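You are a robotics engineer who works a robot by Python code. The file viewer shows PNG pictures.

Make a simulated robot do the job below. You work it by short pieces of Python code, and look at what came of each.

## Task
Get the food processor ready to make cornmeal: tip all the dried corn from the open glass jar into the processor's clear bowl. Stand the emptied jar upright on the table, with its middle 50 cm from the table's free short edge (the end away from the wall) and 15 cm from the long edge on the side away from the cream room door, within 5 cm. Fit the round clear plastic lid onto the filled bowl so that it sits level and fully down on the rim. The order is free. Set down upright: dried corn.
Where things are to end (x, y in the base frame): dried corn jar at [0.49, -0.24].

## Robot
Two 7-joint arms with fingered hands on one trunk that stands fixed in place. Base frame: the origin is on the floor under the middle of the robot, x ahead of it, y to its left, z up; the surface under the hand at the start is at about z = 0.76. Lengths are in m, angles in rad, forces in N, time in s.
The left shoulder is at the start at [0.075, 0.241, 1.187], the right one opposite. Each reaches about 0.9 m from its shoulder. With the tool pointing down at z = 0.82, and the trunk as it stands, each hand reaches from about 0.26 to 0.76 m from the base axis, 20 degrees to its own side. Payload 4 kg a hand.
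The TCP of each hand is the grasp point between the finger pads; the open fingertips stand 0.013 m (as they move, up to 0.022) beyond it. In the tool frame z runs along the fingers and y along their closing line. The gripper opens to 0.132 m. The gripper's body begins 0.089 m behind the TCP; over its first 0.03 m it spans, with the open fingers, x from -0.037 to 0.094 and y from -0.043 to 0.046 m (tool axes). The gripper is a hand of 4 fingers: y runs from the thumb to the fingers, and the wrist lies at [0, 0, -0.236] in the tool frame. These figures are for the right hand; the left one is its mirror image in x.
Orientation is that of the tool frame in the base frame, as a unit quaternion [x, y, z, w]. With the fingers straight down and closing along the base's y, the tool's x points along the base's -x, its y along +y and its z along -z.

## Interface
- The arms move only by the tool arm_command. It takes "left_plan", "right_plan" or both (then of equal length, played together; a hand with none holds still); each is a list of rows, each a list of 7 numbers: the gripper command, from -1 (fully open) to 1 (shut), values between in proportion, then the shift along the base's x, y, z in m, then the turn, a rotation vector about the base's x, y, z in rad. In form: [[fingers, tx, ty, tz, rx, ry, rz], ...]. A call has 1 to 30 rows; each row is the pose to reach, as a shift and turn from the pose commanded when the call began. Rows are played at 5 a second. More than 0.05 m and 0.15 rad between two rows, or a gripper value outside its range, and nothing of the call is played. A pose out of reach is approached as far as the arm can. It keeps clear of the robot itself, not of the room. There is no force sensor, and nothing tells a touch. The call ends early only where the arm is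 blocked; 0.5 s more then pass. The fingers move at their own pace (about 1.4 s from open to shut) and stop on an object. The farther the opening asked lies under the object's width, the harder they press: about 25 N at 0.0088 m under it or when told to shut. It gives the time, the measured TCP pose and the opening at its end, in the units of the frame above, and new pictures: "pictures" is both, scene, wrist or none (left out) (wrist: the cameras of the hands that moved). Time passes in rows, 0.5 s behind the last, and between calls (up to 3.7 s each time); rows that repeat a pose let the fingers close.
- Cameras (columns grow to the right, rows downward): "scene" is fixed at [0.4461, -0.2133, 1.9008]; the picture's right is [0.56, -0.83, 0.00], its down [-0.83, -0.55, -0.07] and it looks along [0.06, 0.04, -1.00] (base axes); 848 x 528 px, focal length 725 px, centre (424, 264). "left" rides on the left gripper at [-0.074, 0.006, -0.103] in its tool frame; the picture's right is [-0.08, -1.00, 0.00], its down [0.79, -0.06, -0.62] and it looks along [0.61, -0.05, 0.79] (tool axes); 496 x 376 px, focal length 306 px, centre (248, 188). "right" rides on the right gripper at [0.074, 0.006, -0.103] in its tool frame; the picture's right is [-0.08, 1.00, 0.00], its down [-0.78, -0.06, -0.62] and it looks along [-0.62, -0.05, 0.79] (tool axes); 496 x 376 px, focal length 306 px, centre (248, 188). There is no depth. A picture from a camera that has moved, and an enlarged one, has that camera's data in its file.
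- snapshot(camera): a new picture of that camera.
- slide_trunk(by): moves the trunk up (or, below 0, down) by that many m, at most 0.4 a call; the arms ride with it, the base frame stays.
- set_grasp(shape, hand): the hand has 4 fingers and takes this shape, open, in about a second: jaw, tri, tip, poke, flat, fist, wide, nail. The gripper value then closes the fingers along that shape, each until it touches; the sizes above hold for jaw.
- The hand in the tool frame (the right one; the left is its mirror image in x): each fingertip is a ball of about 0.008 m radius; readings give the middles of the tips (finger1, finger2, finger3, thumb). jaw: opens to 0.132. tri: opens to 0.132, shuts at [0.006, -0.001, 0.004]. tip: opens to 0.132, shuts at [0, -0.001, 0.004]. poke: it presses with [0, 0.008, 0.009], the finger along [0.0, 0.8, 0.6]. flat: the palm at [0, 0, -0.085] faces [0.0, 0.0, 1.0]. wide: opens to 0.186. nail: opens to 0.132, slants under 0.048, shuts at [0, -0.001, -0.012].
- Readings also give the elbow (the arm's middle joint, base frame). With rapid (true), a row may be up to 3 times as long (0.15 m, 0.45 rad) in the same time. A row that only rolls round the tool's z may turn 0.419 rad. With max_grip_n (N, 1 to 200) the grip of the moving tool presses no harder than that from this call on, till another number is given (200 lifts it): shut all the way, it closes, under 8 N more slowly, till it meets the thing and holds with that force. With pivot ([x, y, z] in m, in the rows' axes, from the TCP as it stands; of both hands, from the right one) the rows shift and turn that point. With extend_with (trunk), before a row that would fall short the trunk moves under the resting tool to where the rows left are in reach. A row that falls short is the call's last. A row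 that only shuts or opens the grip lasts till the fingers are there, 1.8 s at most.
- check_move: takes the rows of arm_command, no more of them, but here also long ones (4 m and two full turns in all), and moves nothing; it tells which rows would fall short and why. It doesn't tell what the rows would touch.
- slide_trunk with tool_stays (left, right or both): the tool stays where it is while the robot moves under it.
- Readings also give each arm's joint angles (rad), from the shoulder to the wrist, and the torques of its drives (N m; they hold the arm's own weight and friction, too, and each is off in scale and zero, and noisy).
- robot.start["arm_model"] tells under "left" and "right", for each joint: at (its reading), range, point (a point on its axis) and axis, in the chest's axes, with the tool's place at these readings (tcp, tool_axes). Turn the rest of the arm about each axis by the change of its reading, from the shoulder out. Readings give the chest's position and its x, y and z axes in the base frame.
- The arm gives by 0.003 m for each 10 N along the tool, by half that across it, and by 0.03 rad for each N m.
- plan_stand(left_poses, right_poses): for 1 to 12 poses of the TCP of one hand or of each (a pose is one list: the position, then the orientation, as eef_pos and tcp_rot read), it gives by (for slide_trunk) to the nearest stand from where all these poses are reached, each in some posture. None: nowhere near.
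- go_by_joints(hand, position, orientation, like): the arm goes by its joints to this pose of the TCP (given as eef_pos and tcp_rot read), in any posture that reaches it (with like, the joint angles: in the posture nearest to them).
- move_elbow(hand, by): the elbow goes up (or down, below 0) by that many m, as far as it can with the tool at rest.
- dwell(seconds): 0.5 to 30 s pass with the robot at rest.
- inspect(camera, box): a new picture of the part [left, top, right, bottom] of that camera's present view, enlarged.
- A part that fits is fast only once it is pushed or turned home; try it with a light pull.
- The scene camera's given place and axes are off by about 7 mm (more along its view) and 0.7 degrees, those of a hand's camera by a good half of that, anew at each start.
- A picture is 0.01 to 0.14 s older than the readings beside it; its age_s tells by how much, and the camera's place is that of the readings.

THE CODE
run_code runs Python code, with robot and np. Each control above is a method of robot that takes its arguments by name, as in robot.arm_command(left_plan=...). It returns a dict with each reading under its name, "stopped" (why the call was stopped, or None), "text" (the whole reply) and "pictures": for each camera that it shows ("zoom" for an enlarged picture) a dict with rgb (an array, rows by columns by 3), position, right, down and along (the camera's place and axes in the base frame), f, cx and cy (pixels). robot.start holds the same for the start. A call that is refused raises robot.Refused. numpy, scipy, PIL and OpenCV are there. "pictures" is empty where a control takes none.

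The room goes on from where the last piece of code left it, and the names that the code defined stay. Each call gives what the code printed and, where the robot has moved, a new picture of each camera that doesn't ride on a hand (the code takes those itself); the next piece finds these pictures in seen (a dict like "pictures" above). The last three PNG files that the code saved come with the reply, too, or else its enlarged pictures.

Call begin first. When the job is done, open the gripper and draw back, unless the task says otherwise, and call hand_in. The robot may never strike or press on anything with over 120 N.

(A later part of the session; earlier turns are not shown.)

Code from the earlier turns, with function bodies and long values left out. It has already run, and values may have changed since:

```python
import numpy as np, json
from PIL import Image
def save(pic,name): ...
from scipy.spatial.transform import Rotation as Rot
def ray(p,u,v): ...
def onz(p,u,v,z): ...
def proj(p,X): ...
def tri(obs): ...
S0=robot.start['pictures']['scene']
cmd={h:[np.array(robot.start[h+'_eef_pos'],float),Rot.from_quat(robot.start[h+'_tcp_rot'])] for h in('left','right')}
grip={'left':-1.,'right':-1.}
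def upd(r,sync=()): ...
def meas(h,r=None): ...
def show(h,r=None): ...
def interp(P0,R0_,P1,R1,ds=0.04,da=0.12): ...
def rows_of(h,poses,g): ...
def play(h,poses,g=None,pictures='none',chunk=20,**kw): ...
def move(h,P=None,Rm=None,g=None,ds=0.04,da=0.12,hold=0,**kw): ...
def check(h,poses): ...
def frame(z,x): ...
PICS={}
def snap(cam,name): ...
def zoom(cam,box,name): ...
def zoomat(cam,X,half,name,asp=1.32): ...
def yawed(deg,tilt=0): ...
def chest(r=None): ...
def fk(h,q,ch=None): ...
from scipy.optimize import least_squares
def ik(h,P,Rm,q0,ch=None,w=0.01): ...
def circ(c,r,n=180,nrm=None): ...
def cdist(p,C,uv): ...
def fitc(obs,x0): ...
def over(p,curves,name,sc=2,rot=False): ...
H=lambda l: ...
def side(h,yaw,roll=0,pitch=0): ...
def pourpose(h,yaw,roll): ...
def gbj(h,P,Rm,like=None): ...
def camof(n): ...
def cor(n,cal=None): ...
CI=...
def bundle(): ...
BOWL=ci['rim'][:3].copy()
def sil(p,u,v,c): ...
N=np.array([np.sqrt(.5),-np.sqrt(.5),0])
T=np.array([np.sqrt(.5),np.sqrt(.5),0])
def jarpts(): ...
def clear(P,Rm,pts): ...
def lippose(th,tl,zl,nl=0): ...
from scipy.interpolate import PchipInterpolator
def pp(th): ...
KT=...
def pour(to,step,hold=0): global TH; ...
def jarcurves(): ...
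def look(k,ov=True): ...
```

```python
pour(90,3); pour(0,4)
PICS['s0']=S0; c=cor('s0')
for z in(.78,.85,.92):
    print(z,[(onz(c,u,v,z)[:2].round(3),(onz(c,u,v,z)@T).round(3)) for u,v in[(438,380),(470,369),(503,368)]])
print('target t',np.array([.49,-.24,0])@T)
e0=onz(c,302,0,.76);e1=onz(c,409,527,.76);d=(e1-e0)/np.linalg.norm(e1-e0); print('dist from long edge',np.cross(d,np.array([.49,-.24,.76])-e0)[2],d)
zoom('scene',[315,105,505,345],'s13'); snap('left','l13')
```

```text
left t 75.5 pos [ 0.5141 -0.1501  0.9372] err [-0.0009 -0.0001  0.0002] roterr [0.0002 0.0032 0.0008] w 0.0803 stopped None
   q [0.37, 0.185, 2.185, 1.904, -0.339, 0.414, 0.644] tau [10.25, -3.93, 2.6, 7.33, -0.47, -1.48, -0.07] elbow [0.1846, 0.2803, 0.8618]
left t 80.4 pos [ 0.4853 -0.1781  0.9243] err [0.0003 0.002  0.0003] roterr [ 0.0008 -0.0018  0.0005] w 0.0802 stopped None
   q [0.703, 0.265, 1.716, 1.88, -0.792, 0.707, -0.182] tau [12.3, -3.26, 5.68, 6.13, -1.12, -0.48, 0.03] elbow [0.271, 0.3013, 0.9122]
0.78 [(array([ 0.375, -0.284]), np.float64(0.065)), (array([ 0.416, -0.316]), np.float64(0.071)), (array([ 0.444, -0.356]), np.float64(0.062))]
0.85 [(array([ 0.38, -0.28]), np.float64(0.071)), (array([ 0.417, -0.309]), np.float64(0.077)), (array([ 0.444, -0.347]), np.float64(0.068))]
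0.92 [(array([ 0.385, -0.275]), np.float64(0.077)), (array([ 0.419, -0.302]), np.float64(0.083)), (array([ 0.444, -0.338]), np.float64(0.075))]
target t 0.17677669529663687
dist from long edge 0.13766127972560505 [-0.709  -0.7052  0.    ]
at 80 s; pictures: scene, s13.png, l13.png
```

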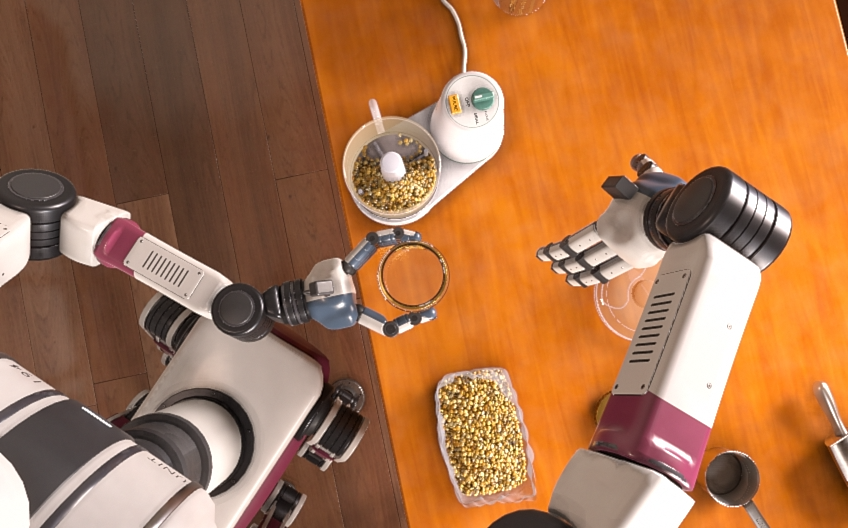

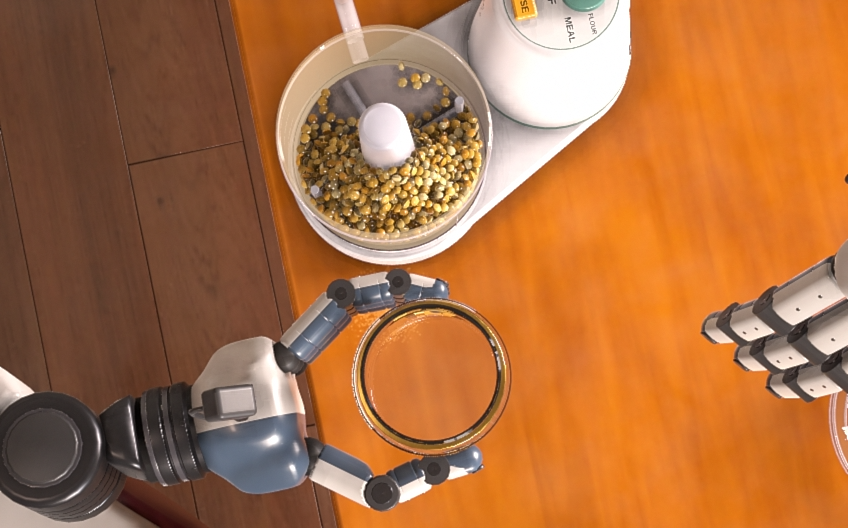

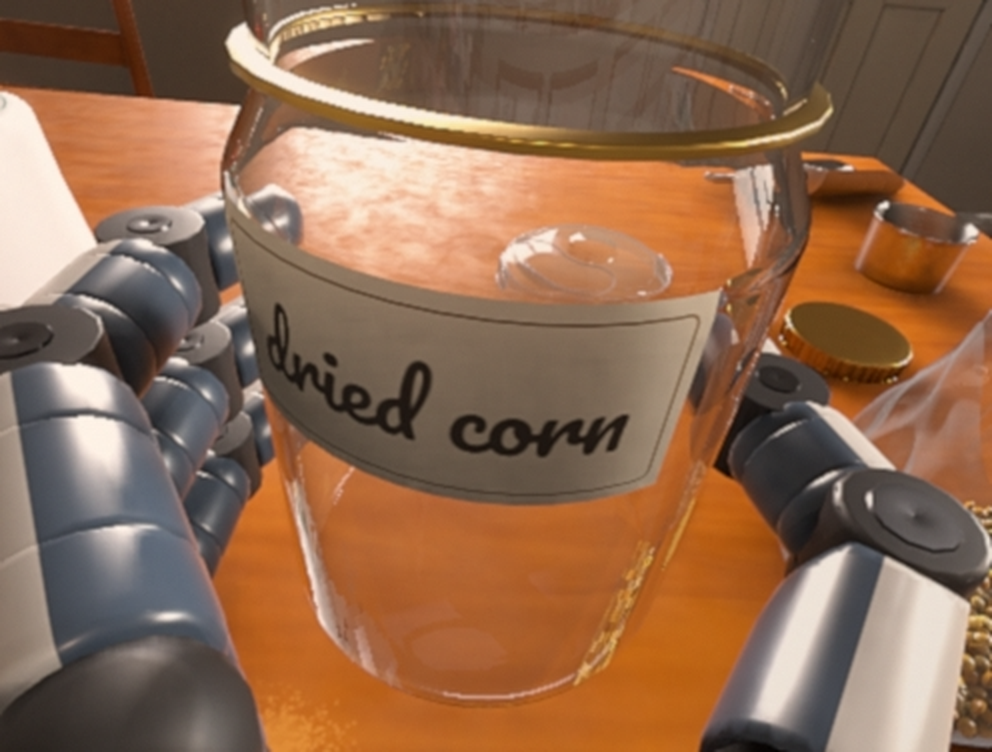

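```python
TG=np.array([.496,-.238,0])+0.002*T+0.005*N
move('left',TG+[0,0,.925],side('left',-45),ds=0.015)
move('left',TG+[0,0,.83],ds=0.012)
zoom('scene',[345,225,545,415],'s14')
for z in(.822,.8185,.8165):
    move('left',TG+[0,0,z],ds=0.003)
snap('left','l14')
```

```text
left t 81.9 pos [ 0.5017 -0.2406  0.9245] err [ 0.0008 -0.0005 -0.0005] roterr [-0.0018 -0.0008 -0.0021] w 0.0802 stopped None
   q [0.737, 0.086, 1.717, 1.688, -0.787, 0.695, -0.175] tau [13.61, -5.09, 5.08, 6.1, -1.13, -0.27, -0.06] elbow [0.2838, 0.2397, 0.9121]
left t 84.0 pos [ 0.5004 -0.2399  0.8286] err [-0.0005  0.0002 -0.0014] roterr [-0.0018 -0.0008  0.0005] w 0.0802 stopped None
   q [0.583, 0.045, 1.754, 1.415, -1.239, 0.539, 0.18] tau [12.37, -6.31, 3.88, 6.78, -0.83, 0.26, 0.03] elbow [0.2411, 0.227, 0.8837]
left t 84.8 pos [ 0.5014 -0.2409  0.821 ] err [ 0.0005 -0.0008 -0.001 ] roterr [-0.0024 -0.0021 -0.    ] w 0.0802 stopped None
   q [0.583, 0.038, 1.745, 1.388, -1.283, 0.539, 0.229] tau [11.38, -6.31, 3.45, 6.56, -0.9, 0.31, 0.0] elbow [0.2423, 0.2236, 0.8847]
left t 85.5 pos [ 0.5009 -0.2414  0.8176] err [-0.     -0.0013 -0.0009] roterr [-0.0005 -0.0013  0.0018] w 0.0802 stopped None
   q [0.583, 0.037, 1.742, 1.374, -1.3, 0.539, 0.251] tau [11.74, -5.39, 3.2, 5.87, -0.85, 0.19, 0.11] elbow [0.2382, 0.2256, 0.8817]
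left t 85.8 pos [ 0.5011 -0.2417  0.8173] err [ 0.0002 -0.0016  0.0008] roterr [-0.0005 -0.0013  0.0018] w 0.0802 stopped None
   q [0.583, 0.035, 1.742, 1.368, -1.306, 0.541, 0.257] tau [8.22, -5.04, 1.18, 4.35, -0.31, -0.2, -0.01] elbow [0.2408, 0.2207, 0.8877]
at 86 s; pictures: scene, s14.png, l14.png
```

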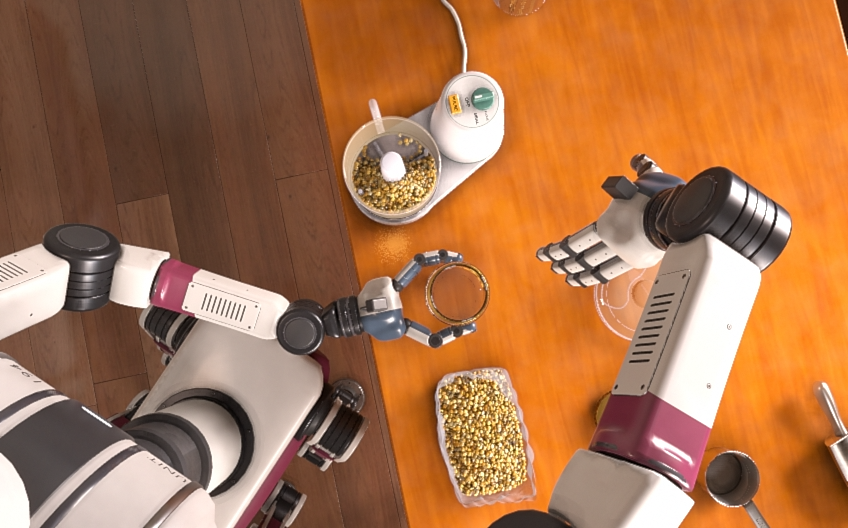

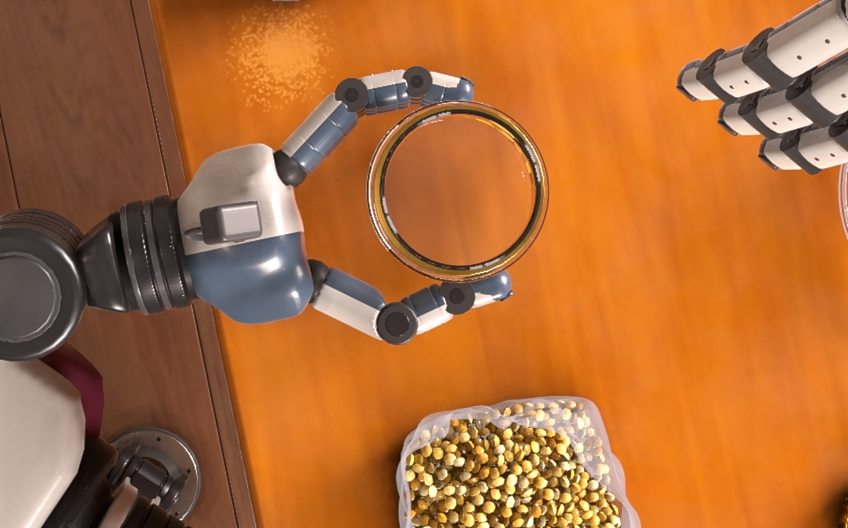

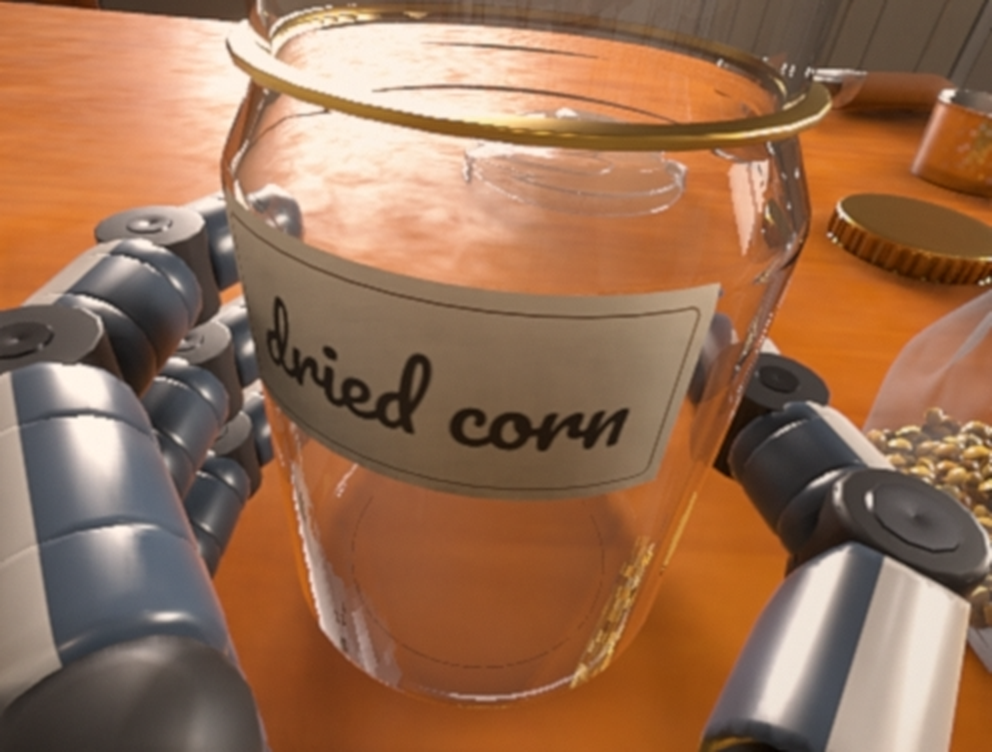

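```python
move('left',TG+[0,0,.8172],g=-0.5,hold=3)
move('left',TG+[0,0,.8172],g=-0.82,hold=3)
move('left',TG+[0,0,.822]-0.05*N,ds=0.012)
move('left',TG+[0,0,.84]-0.17*N,ds=0.025)
snap('left','l15'); zoom('scene',[345,225,545,415],'s15')
```

```text
left t 87.6 pos [ 0.5011 -0.2404  0.8169] err [ 0.0002 -0.0003 -0.0003] roterr [ 0.      0.     -0.0014] w 0.0977 stopped None
   q [0.581, 0.033, 1.74, 1.367, -1.309, 0.541, 0.26] tau [10.78, -4.68, 3.41, 5.11, -0.55, 0.13, -0.01] elbow [0.2407, 0.2245, 0.8841]
left t 89.2 pos [ 0.5011 -0.2404  0.8169] err [ 0.0002 -0.0003 -0.0003] roterr [-0.0018 -0.0008  0.0005] w 0.1192 stopped None
   q [0.581, 0.033, 1.74, 1.367, -1.309, 0.541, 0.26] tau [10.18, -5.58, 3.01, 4.97, -0.54, 0.1, 0.04] elbow [0.2407, 0.2245, 0.8841]
left t 90.6 pos [ 0.4652 -0.2044  0.8215] err [-0.0004  0.0004 -0.0005] roterr [0.0005 0.0013 0.0018] w 0.1192 stopped None
   q [0.52, 0.161, 1.726, 1.571, -1.25, 0.583, 0.147] tau [9.22, -4.06, 3.12, 5.34, -0.6, 0.02, 0.05] elbow [0.2207, 0.2689, 0.8747]
left t 92.1 pos [ 0.3797 -0.1199  0.8388] err [-0.001   0.     -0.0012] roterr [ 0.      0.     -0.0014] w 0.1192 stopped None
   q [0.384, 0.44, 1.674, 1.957, -1.269, 0.679, 0.037] tau [6.98, -0.4, 2.19, 5.79, -0.73, -0.02, 0.02] elbow [0.1693, 0.3607, 0.8786]
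at 92 s; pictures: scene, l15.png, s15.png
```

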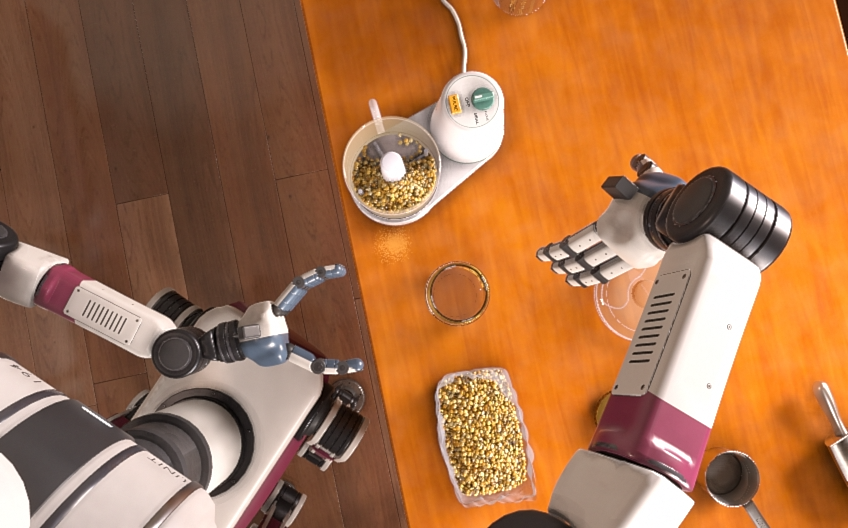

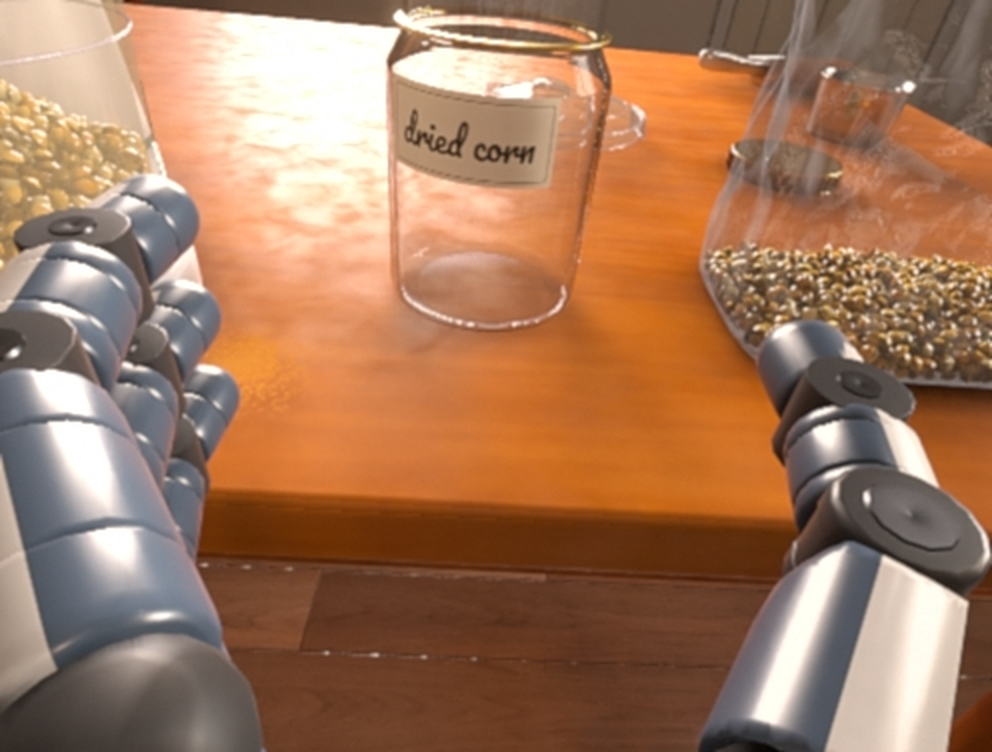

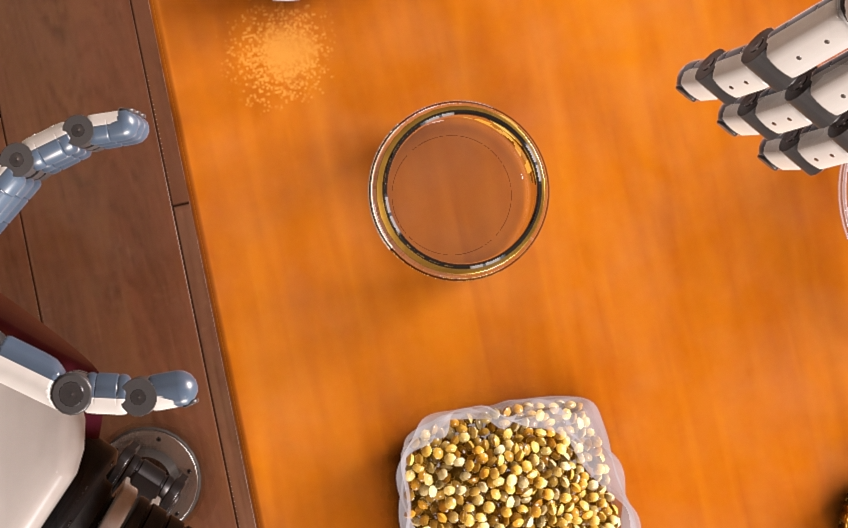

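```python
print('jar',onz(cor('s15'),460,190,.893))
move('left',[0.40,0.0,0.89],side('left',-45,0,-10),g=-1)
move('left',[0.455,0.08,0.89],side('left',-45,0,-20))
move('right',[0.60,-0.42,1.05],yawed(30,5))
move('right',[0.565,-0.47,0.93],yawed(0,0),ds=0.025)
zoomat('right',[0.654,-0.476,0.775],100,'r16')
Image.fromarray(PICS['r16']['rgb']).resize((992,752),Image.LANCZOS).save('r16.png')
Image.fromarray(PICS['r3z']['rgb']).resize((992,752),Image.LANCZOS).save('r3z.png')
```

```text
jar [ 0.4957 -0.236   0.893 ]
left t 93.4 pos [ 0.4025 -0.0003  0.8909] err [ 0.0025 -0.0003  0.0009] roterr [ 0.0009  0.0009 -0.0028] w 0.1317 stopped None
   q [0.445, 0.784, 1.693, 2.101, -1.667, 0.698, 0.543] tau [6.81, 4.19, 2.92, 4.97, -0.56, 0.46, -0.05] elbow [0.1692, 0.458, 0.94]
left t 94.5 pos [0.4549 0.0797 0.889 ] err [-0.0001 -0.0003 -0.001 ] roterr [-0.0021  0.0033 -0.007 ] w 0.1317 stopped None
   q [0.585, 0.881, 1.63, 1.878, -2.019, 0.92, 1.086] tau [8.26, 5.79, 4.31, 4.01, -0.36, 0.67, -0.01] elbow [0.1905, 0.4871, 0.9735]
right t 96.8 pos [ 0.599  -0.4186  1.0517] err [-0.001   0.0014  0.0017] roterr [ 0.0046 -0.0048  0.0053] w 0.1317 stopped None
   q [2.576, 0.487, 0.052, 1.379, -0.407, -1.023, -2.176] tau [16.2, -5.77, 1.73, -5.84, 0.15, -0.19, -0.18] elbow [0.2862, -0.4021, 1.409]
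right t 98.9 pos [ 0.5651 -0.4696  0.932 ] err [0.0001 0.0004 0.002 ] roterr [-0.004 -0.     0.002] w 0.1317 stopped None
   q [2.391, 0.485, -0.105, 1.421, -0.323, -0.819, -1.791] tau [16.24, -6.03, 0.47, -5.32, 0.21, -0.21, -0.12] elbow [0.3218, -0.4049, 1.3604]
at 99 s; pictures: scene, r16.png, r3z.png
```

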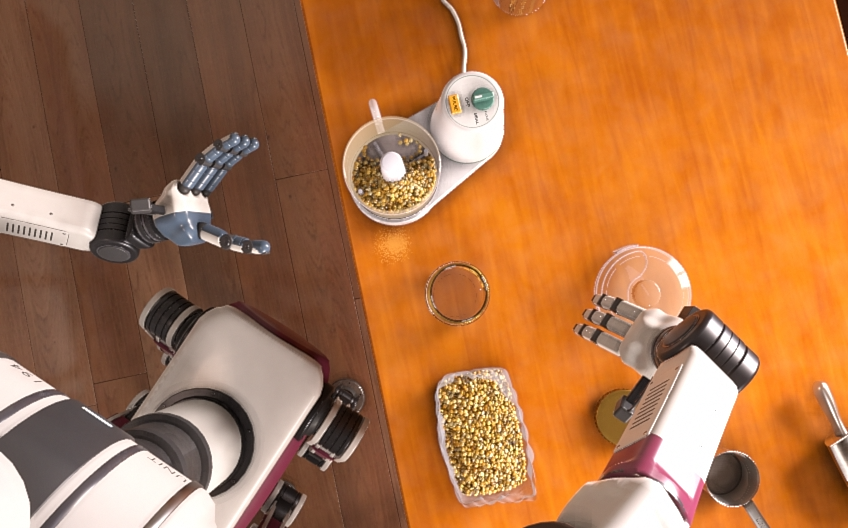

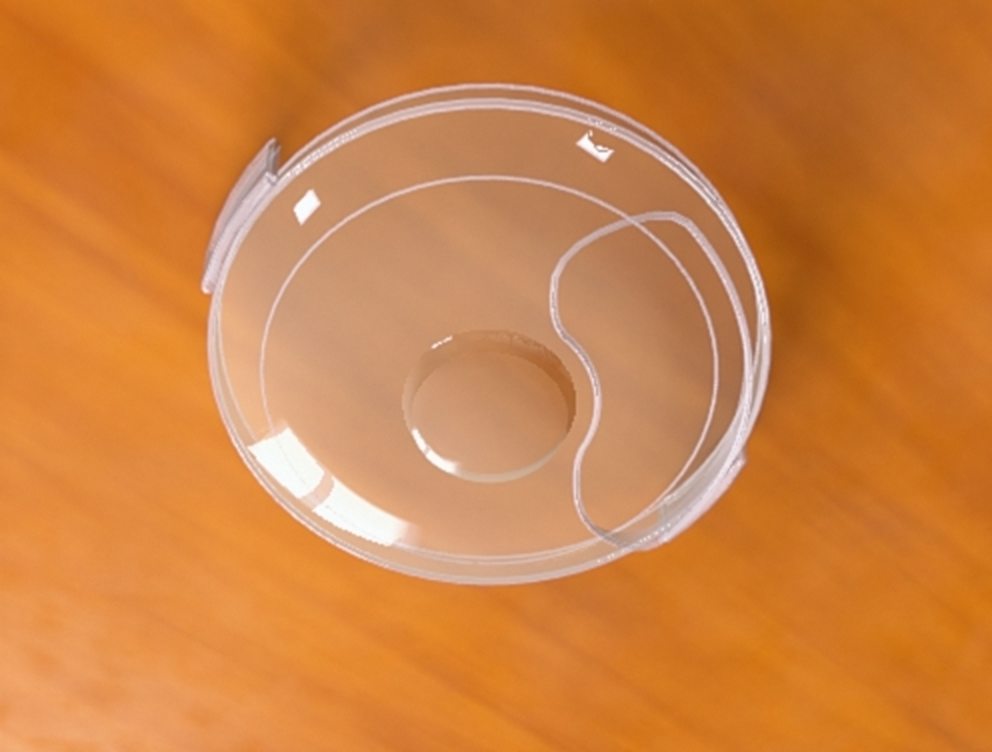

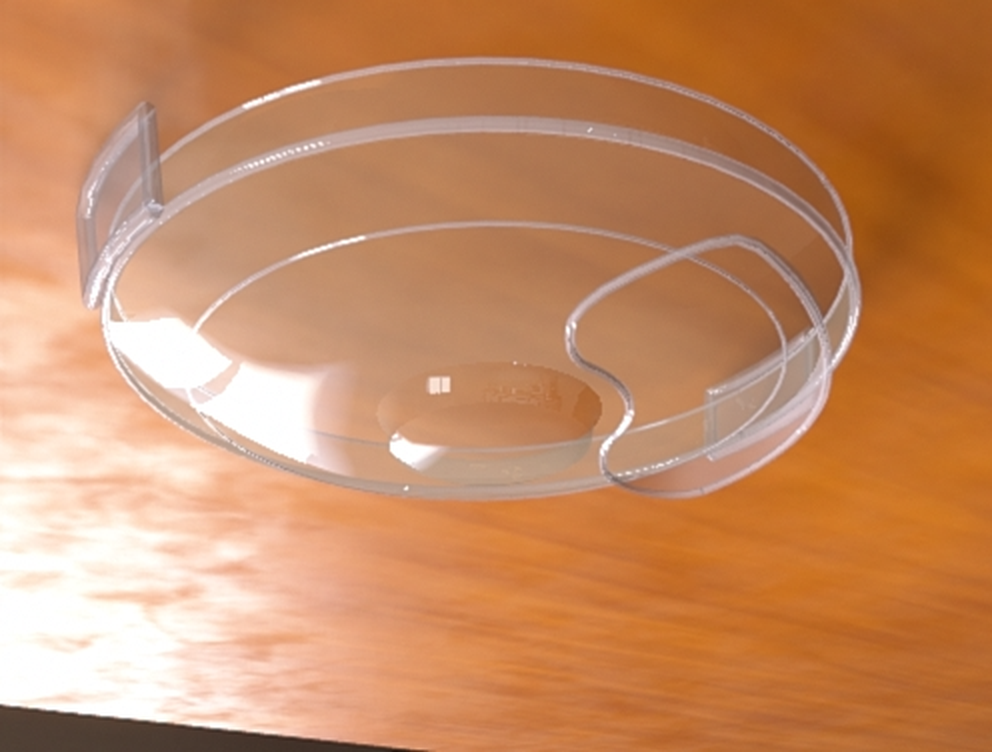

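```python
def fitt(obs,x0,tilt=True):
    def f(x):
        e=np.concatenate([cdist(cor(p),circ(x[:3],x[3],180,[x[4],x[5],1]),uv) for p,uv in obs])*1000
        return np.r_[e,(10 if tilt else 1e4)*x[4:]]
    def J(x):
        f0=f(x); return np.stack([(f(x+1e-5*np.eye(6)[i])-f0)/1e-5 for i in range(6)],1)
    s=least_squares(f,np.r_[x0,0,0],jac=J); print(s.x,'res',s.fun[:-2].round(1)); return s.x
print('bottom'); lb=fitt([('r3z',H([(490,60),(300,84),(190,132),(680,86),(790,152),(846,230)])),('r16',H([(490,86),(380,104),(310,143),(620,116),(720,200),(222,390),(450,559)]))],[.654,-.476,.762,.072])
print('top'); lt=fitt([('r3z',H([(490,125),(300,150),(180,200),(680,146),(800,210),(855,290),(108,320),(200,430),(470,494)])),('r16',H([(490,104),(360,132),(260,202),(620,131),(720,205),(766,340),(213,330),(490,580),(300,513),(620,555)])),('s3z',[(212,272),(616,270),(415,73),(400,470),(262,142),(563,133),(272,415),(555,418)])],[.654,-.476,.775,.072])
print('inner'); li=fitt([('r3z',H([(490,224),(300,256),(200,322),(650,243),(783,355)])),('r16',H([(490,178),(350,217),(262,370),(600,203),(716,360),(450,552)])),('s3z',CI['lidring'][1][0][1])],[.654,-.476,.784,.058])
print('knob'); lk=fitt([('r3z',H([(490,404),(390,445),(490,482),(592,440)])),('r16',H([(490,352),(411,415),(490,479),(568,415)])),('s3z',[(380,268),(435,211),(488,268),(435,322)])],[.654,-.476,.8,.02],False)
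for nm,a,b in[('tabA bottom',('r3z',73,52),('r16',137,70)),('tabA top',('r3z',78,104),('r16',136,90))]:
    print(nm,tri([(cor(x[0]),x[1],x[2]) for x in(a,b)]))
for uv in[(288,97),(396,65),(427,484),(534,446)]:
    X=onz(cor('s3z'),*uv,.772)-lt[:3]; print(np.degrees(np.arctan2(X[1],X[0])),np.hypot(*X[:2]))
for uv in[(400,89),(240,295),(330,330),(352,270),(420,180)]:
    X=onz(cor('s3z'),*uv,.79)-lt[:3]; print('kid',np.degrees(np.arctan2(X[1],X[0])),np.hypot(*X[:2]))
c=cor('sbowl'); X=onz(c,342,40,.86)-BOWL; print('handle',np.degrees(np.arctan2(X[1],X[0])),np.hypot(*X[:2]))
print('motor',onz(c,708,40,.927), tri([(cor('r5'),212,191),(cor('s0'),473,101)]))
```

```text
bottom
[ 0.6546 -0.4759  0.7661  0.0728 -0.0125  0.0026] res [-0.2  0.1  0.3  0.6 -0.9 -0.4 -0.1 -0.2 -0.7  0.4  0.8  0.5 -0.3]
top
[ 0.6536 -0.4748  0.7775  0.0721 -0.0087 -0.0041] res [-0.3 -0.2  0.4  0.6 -0.6 -0.6  0.3 -0.1  0.3 -0.6 -1.   0.1  0.1  1.  -0.1 -0.7 -0.6 -0.8  0.   0.8  0.4 -0.7 -0.4 -0.7  1.6  1.4  0.3]
inner
[ 0.6544 -0.4753  0.783   0.0581  0.0255  0.005 ] res [ 0.1  0.1 -0.1 -0.1 -0.4  0.2 -0.2 -0.6  0.4  1.  -0.5 -0.8 -0.3  1.1  0. ]
knob
[ 0.6546 -0.475   0.7964  0.0194  0.     -0.    ] res [-0.5  0.6 -0.1 -0.1  0.5 -0.5 -1.   0.8 -0.9  0.4  0.2 -0. ]
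tabA bottom (array([ 0.5934, -0.523 ,  0.7598]), [np.float64(0.0003), np.float64(0.0003)])
tabA top (array([ 0.5962, -0.5214,  0.7774]), [np.float64(0.0005), np.float64(0.0005)])
67.28369444662434 0.07644559513548253
35.765984608692705 0.074946778109871
-143.59075683656658 0.07670404790492716
-112.41302714376532 0.07643280535848061
kid 39.80715145391898 0.06499490754512587
kid 130.7754494367504 0.06666789104117062
kid 155.0013047088354 0.04041840414918544
kid 123.23213781259301 0.026060904909796012
kid 35.17861420981074 0.032005561678334224
handle 49.55991201740237 0.10163370467153598
motor [ 0.7212 -0.1124  0.927 ] (array([ 0.7232, -0.1118,  0.9211]), [np.float64(0.0003), np.float64(0.0003)])
at 99 s; pictures: none, as the robot has not moved
```

```python
LID=np.array([0.654,-0.475])
move('right',[*LID,0.90],yawed(51.5,0),ds=0.03)
r=robot.set_grasp(shape='wide',hand='right'); upd(r); grip['right']=-1
print(r['right_gripper_width'],r['right_fingertips'])
for g in(-0.85,-0.7,-0.6,-0.5,-0.4):
    r=play('right',[tuple(cmd['right'])]*2,g=g); print(g,r['right_gripper_width'],r['right_fingertips'])
    if g==-0.5: snap('right','r17'); zoom('scene',[560,190,780,400],'s17')
r=play('right',[tuple(cmd['right'])]*3,g=-1); print(r['right_gripper_width'],r['right_fingertips'])
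snap('right','r18')
```

```text
right t 101.0 pos [ 0.6546 -0.4715  0.9013] err [0.0006 0.0035 0.0013] roterr [ 0.0018  0.0009 -0.0011] w 0.1317 stopped None
   q [2.016, 0.522, 0.253, 0.859, -0.464, -1.087, -2.653] tau [20.01, -2.51, 0.68, -5.41, 0.13, -0.14, -0.11] elbow [0.3687, -0.4067, 1.2584]
0.1836 [[0.0224, 0.1022, -0.012], [0.0005, 0.102, -0.012], [-0.0229, 0.1019, -0.0126], [0.0008, -0.1011, -0.0149]]
-0.85 0.1738 [[0.0237, 0.0938, -0.0071], [-0.0008, 0.0948, -0.0074], [-0.023, 0.095, -0.0089], [-0.0001, -0.0958, -0.0099]]
-0.7 0.1566 [[0.0227, 0.0867, -0.0029], [0.0001, 0.0875, -0.0033], [-0.023, 0.0869, -0.0026], [0.0004, -0.0881, -0.0036]]
-0.6 0.1502 [[0.0232, 0.0837, -0.0008], [0.0, 0.0822, -0.0003], [-0.0229, 0.0823, 0.0001], [-0.0007, -0.0835, -0.0009]]
-0.5 0.1359 [[0.0227, 0.0777, 0.0044], [0.0006, 0.0779, 0.0028], [-0.023, 0.078, 0.003], [0.0001, -0.0797, 0.0024]]
-0.4 0.1306 [[0.0228, 0.0715, 0.0058], [-0.0001, 0.0722, 0.006], [-0.0226, 0.0726, 0.0061], [-0.0008, -0.0733, 0.0047]]
0.1861 [[0.0232, 0.1021, -0.0119], [0.0003, 0.1021, -0.0118], [-0.0227, 0.1017, -0.0121], [-0.0005, -0.102, -0.0158]]
at 109 s; pictures: scene, r17.png, s17.png, r18.png
```

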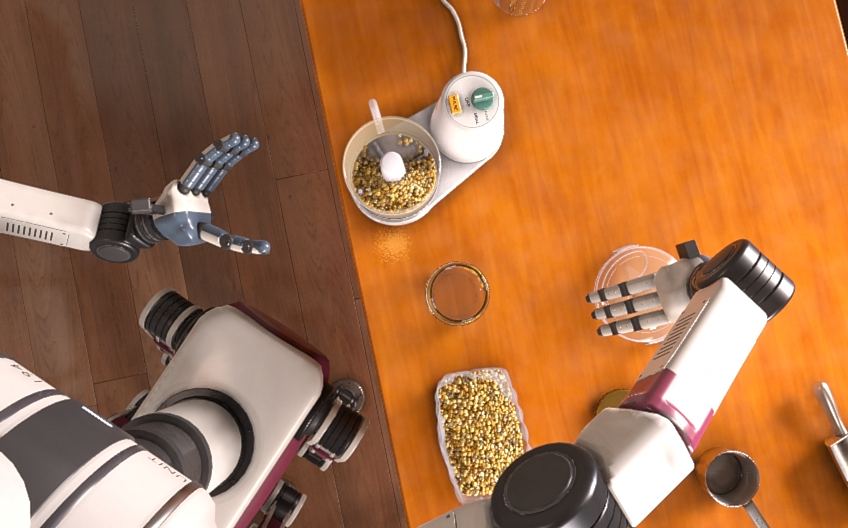

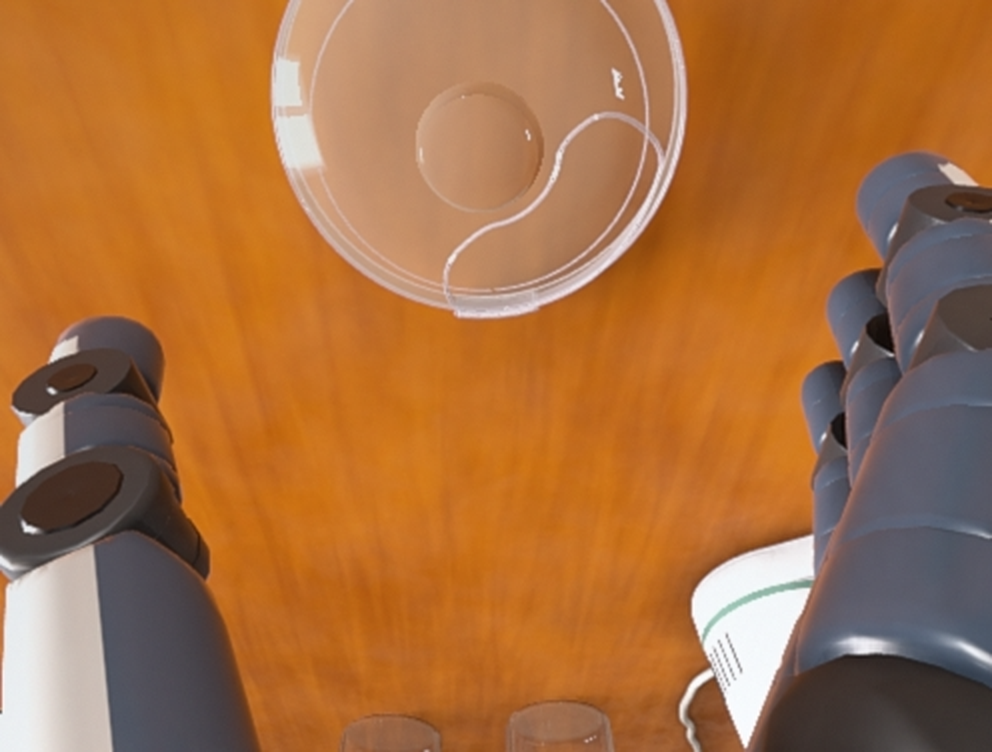

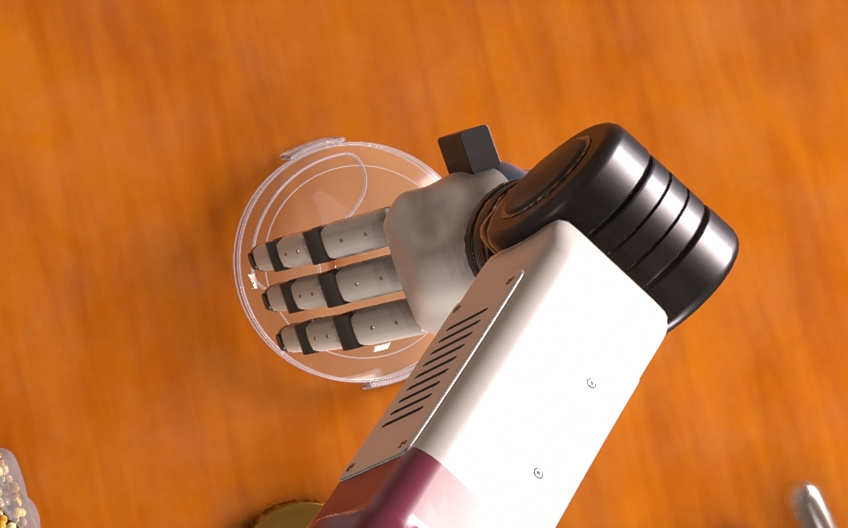

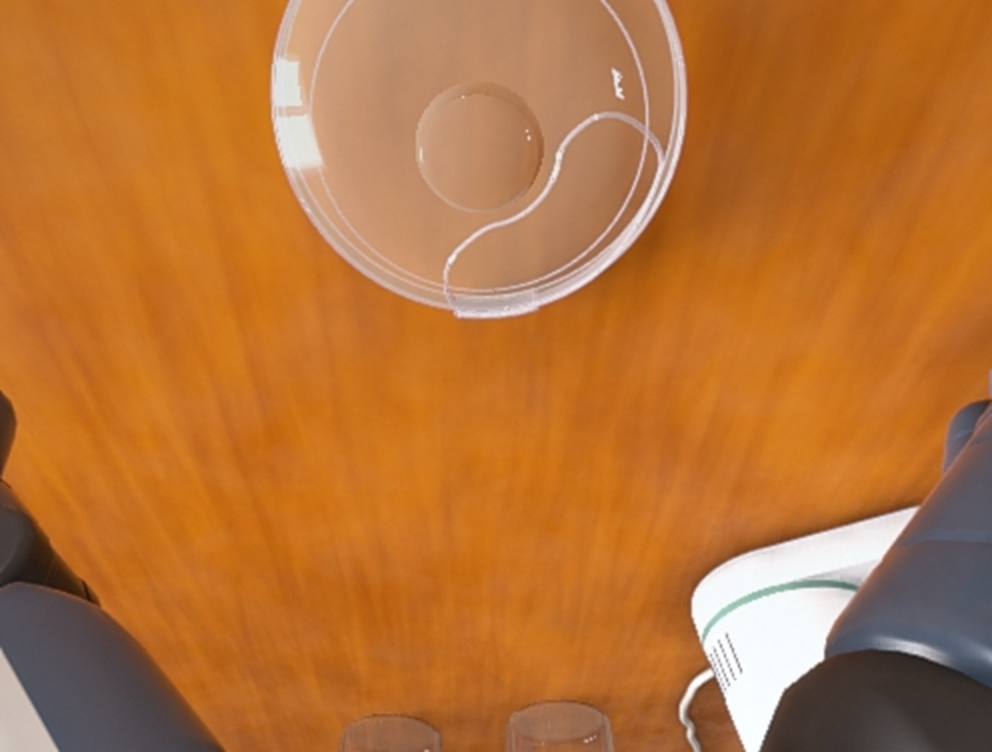

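```python
over(cor('r18'),[circ([*LID,.7775],.0721),circ([*LID,.783],.058),circ([*LID,.7964],.0194)],'o18')
ps=interp(*cmd['right'],np.array([*LID,0.773]),yawed(51.5),ds=0.02); r=check('right',ps)
if 'every row' in r['text']:
    move('right',[*LID,0.81],ds=0.02,g=-0.9)
    snap('right','r19'); over(cor('r19'),[circ([*LID,.7775],.0721),circ([*LID,.783],.058),circ([*LID,.7964],.0194)],'r19')
```

```text
every row is in reach
right fingertips at the last pose, as now bent (base frame): [[0.56, -0.428, 0.786], [0.575, -0.41, 0.786], [0.589, -0.392, 0.786], [0.734, -0.537, 0.791]]
right t 110.1 pos [ 0.6552 -0.4709  0.8117] err [0.0012 0.0041 0.0017] roterr [ 0.0036  0.0017 -0.0055] w 0.175 stopped None
   q [1.787, 0.501, 0.305, 0.717, -0.426, -1.011, -2.693] tau [20.46, -0.14, 0.29, -5.43, 0.1, -0.11, -0.1] elbow [0.3828, -0.3964, 1.1912]
at 110 s; pictures: scene, o18.png, r19.png
```

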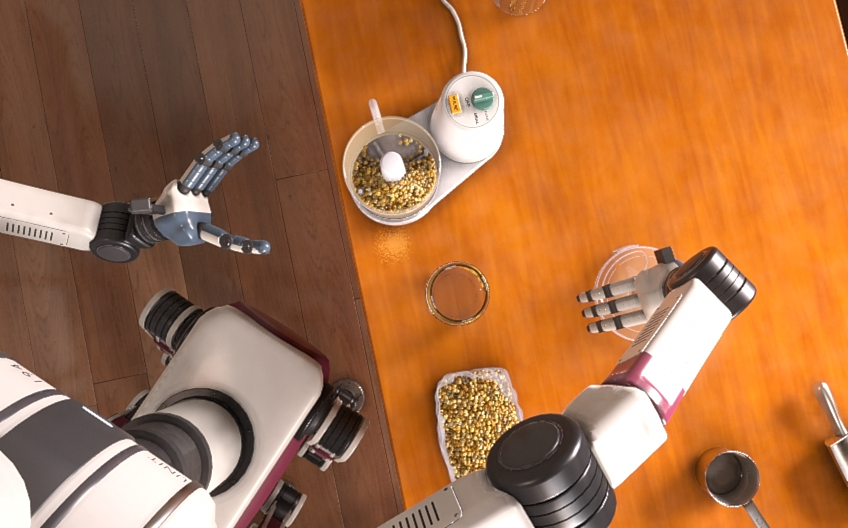

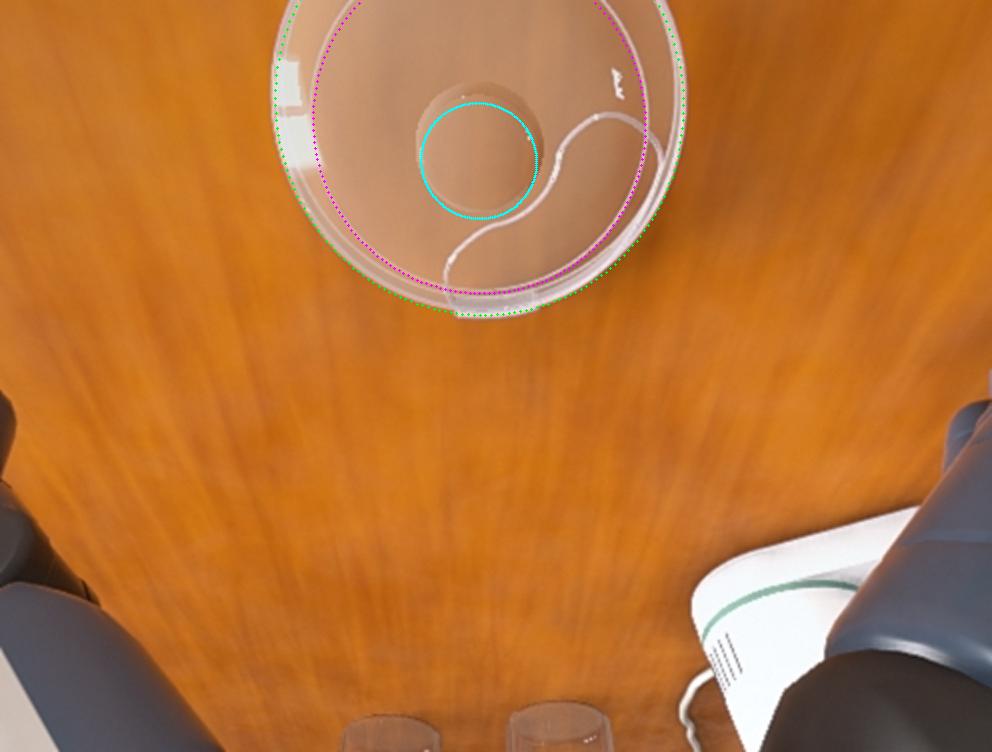

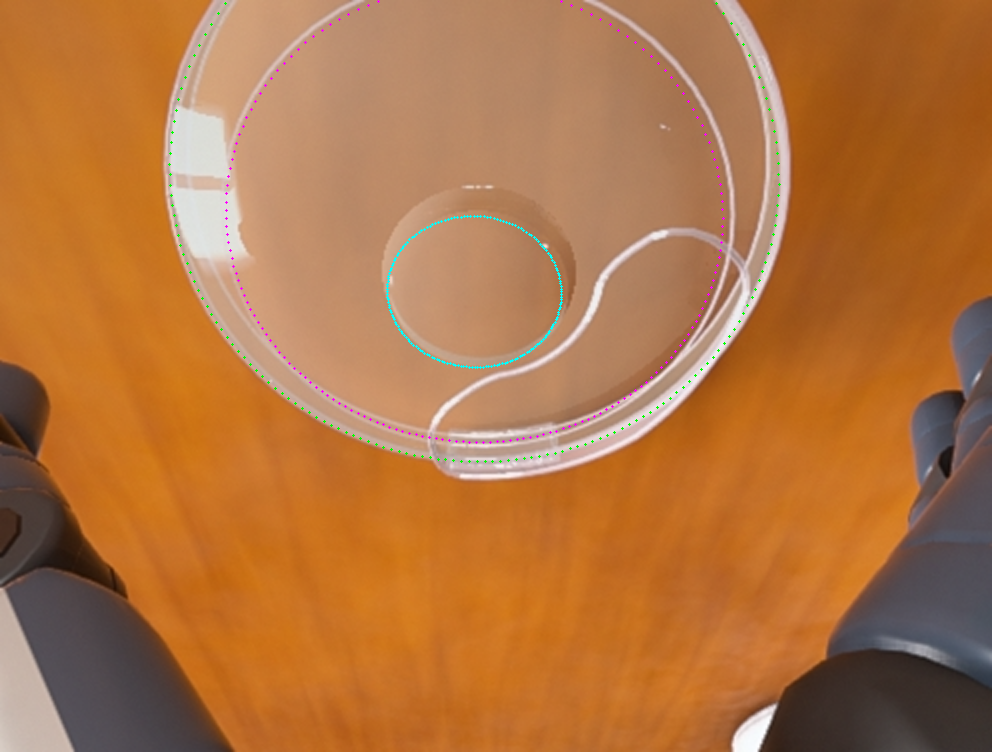

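```python
def servo(h,P,Rm,n=3,tol=0.0008,**kw):
    P=np.array(P,float)
    for i in range(n):
        p,r_=meas(h); e=P-p; er=(Rm*r_.inv()).as_rotvec()
        if np.linalg.norm(e)<tol and np.linalg.norm(er)<0.006: break
        play(h,[(cmd[h][0]+e,Rot.from_rotvec(0.7*er)*cmd[h][1])]*2,**kw)
    p,r_=meas(h); print('servo',h,p,p-P,(r_*Rm.inv()).as_rotvec(),'off',cmd[h][0]-p)
YG=65
ps=interp(*cmd['right'],np.array([*LID,0.81]),yawed(YG)); ps+=interp(*ps[-1],np.array([*LID,0.773]),yawed(YG),ds=0.02); r=check('right',ps)
if 'every row' in r['text']:
    move('right',[*LID,0.80],yawed(YG),ds=0.01)
    servo('right',[*LID,0.795],yawed(YG))
    move('right',cmd['right'][0]+[0,0,-0.018],ds=0.006)
    servo('right',[*LID,0.7745],yawed(YG))
    snap('right','r20'); over(cor('r20'),[circ([*LID,.7775],.0721),circ([*LID,.783],.058),circ([*LID,.7964],.0194)],'r20')
    zoomat('left',[*LID,.78],40,'l20')
```

```text
every row is in reach
right fingertips at the last pose, as now bent (base frame): [[0.558, -0.454, 0.783], [0.567, -0.433, 0.783], [0.577, -0.412, 0.783], [0.743, -0.515, 0.787]]
right t 110.9 pos [ 0.6552 -0.473   0.8023] err [0.0012 0.002  0.0023] roterr [0.0044 0.0005 0.0016] w 0.1751 stopped None
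   q [1.752, 0.508, 0.349, 0.688, -0.461, -1.014, -2.929] tau [20.4, 0.01, 0.56, -5.12, 0.17, -0.07, -0.09] elbow [0.3824, -0.3983, 1.1836]
servo right [ 0.6525 -0.4757  0.7943] [-0.0015 -0.0007 -0.0007] [ 0.0038 -0.0023 -0.0001] off [-0.0013 -0.0016 -0.0005]
right t 113.6 pos [ 0.6528 -0.4767  0.7769] err [0.0016 0.0006 0.0011] roterr [ 0.0067 -0.0031  0.0009] w 0.1751 stopped None
   q [1.677, 0.499, 0.37, 0.621, -0.443, -1.007, -2.953] tau [19.88, -0.01, 0.31, -5.52, 0.2, -0.12, -0.17] elbow [0.3826, -0.3972, 1.1588]
servo right [ 0.6541 -0.4753  0.7753] [ 0.0001 -0.0003  0.0008] [0.0044 0.0005 0.0016] off [-0.0013 -0.0017 -0.0015]
at 115 s; pictures: scene, r20.png, l20.png
```

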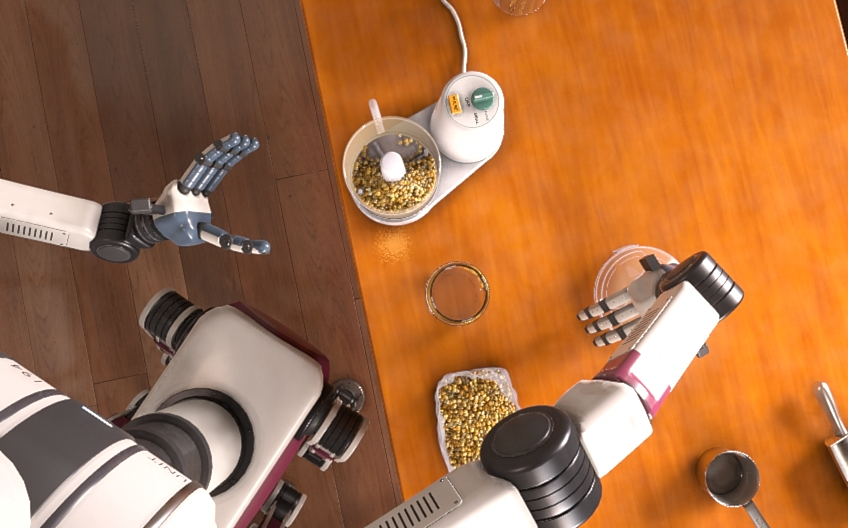

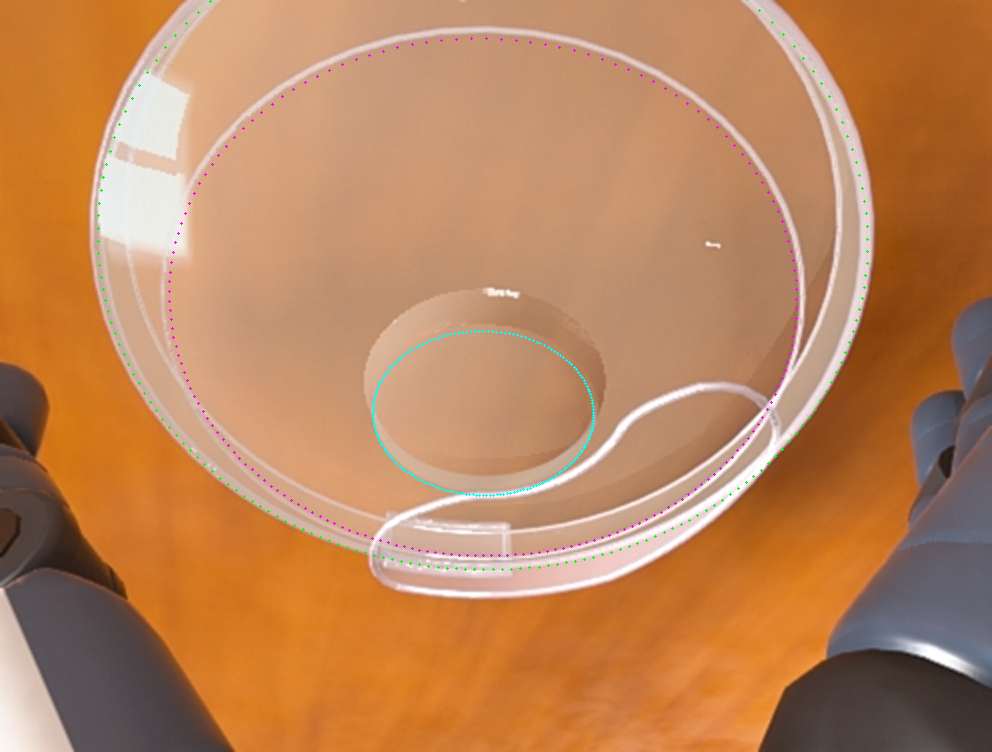

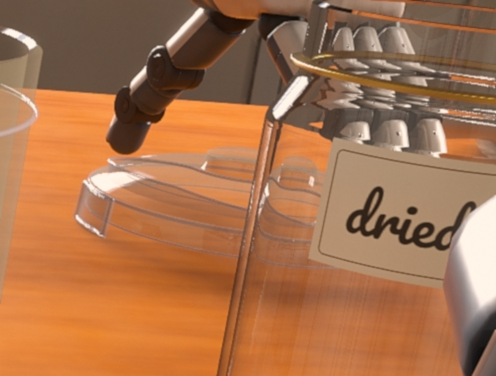

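```python
r=play('right',[tuple(cmd['right'])]*3,g=-0.68); print(r['right_gripper_width'],r['right_fingertips'])
r=play('right',[tuple(cmd['right'])]*5,g=-0.3,max_grip_n=14); print(r['right_gripper_width'],r['right_fingertips']); show('right')
snap('right','r21'); over(cor('r21'),[circ([*LID,.7775],.0721),circ([*LID,.783],.058),circ([*LID,.7964],.0194)],'r21')
zoomat('left',[*LID,.78],40,'l21')
```

```text
0.1533 [[0.0233, 0.0861, -0.0023], [0.0, 0.0866, -0.0021], [-0.0231, 0.0856, -0.0018], [0.0002, -0.0871, -0.0037]]
0.1376 [[0.0229, 0.0758, 0.004], [-0.0002, 0.0783, 0.0026], [-0.0232, 0.0758, 0.0039], [-0.0001, -0.0802, 0.0012]]
right t 118.1 pos [ 0.6536 -0.4745  0.7755] err [0.0008 0.0025 0.0017] roterr [ 0.0019 -0.0045  0.0028] w 0.1376 stopped None
   q [1.663, 0.494, 0.375, 0.597, -0.438, -1.016, -2.958] tau [19.94, 0.86, 0.39, -5.31, 0.16, -0.1, -0.16] elbow [0.3812, -0.3943, 1.1571]
at 118 s; pictures: scene, r21.png, l21.png
```

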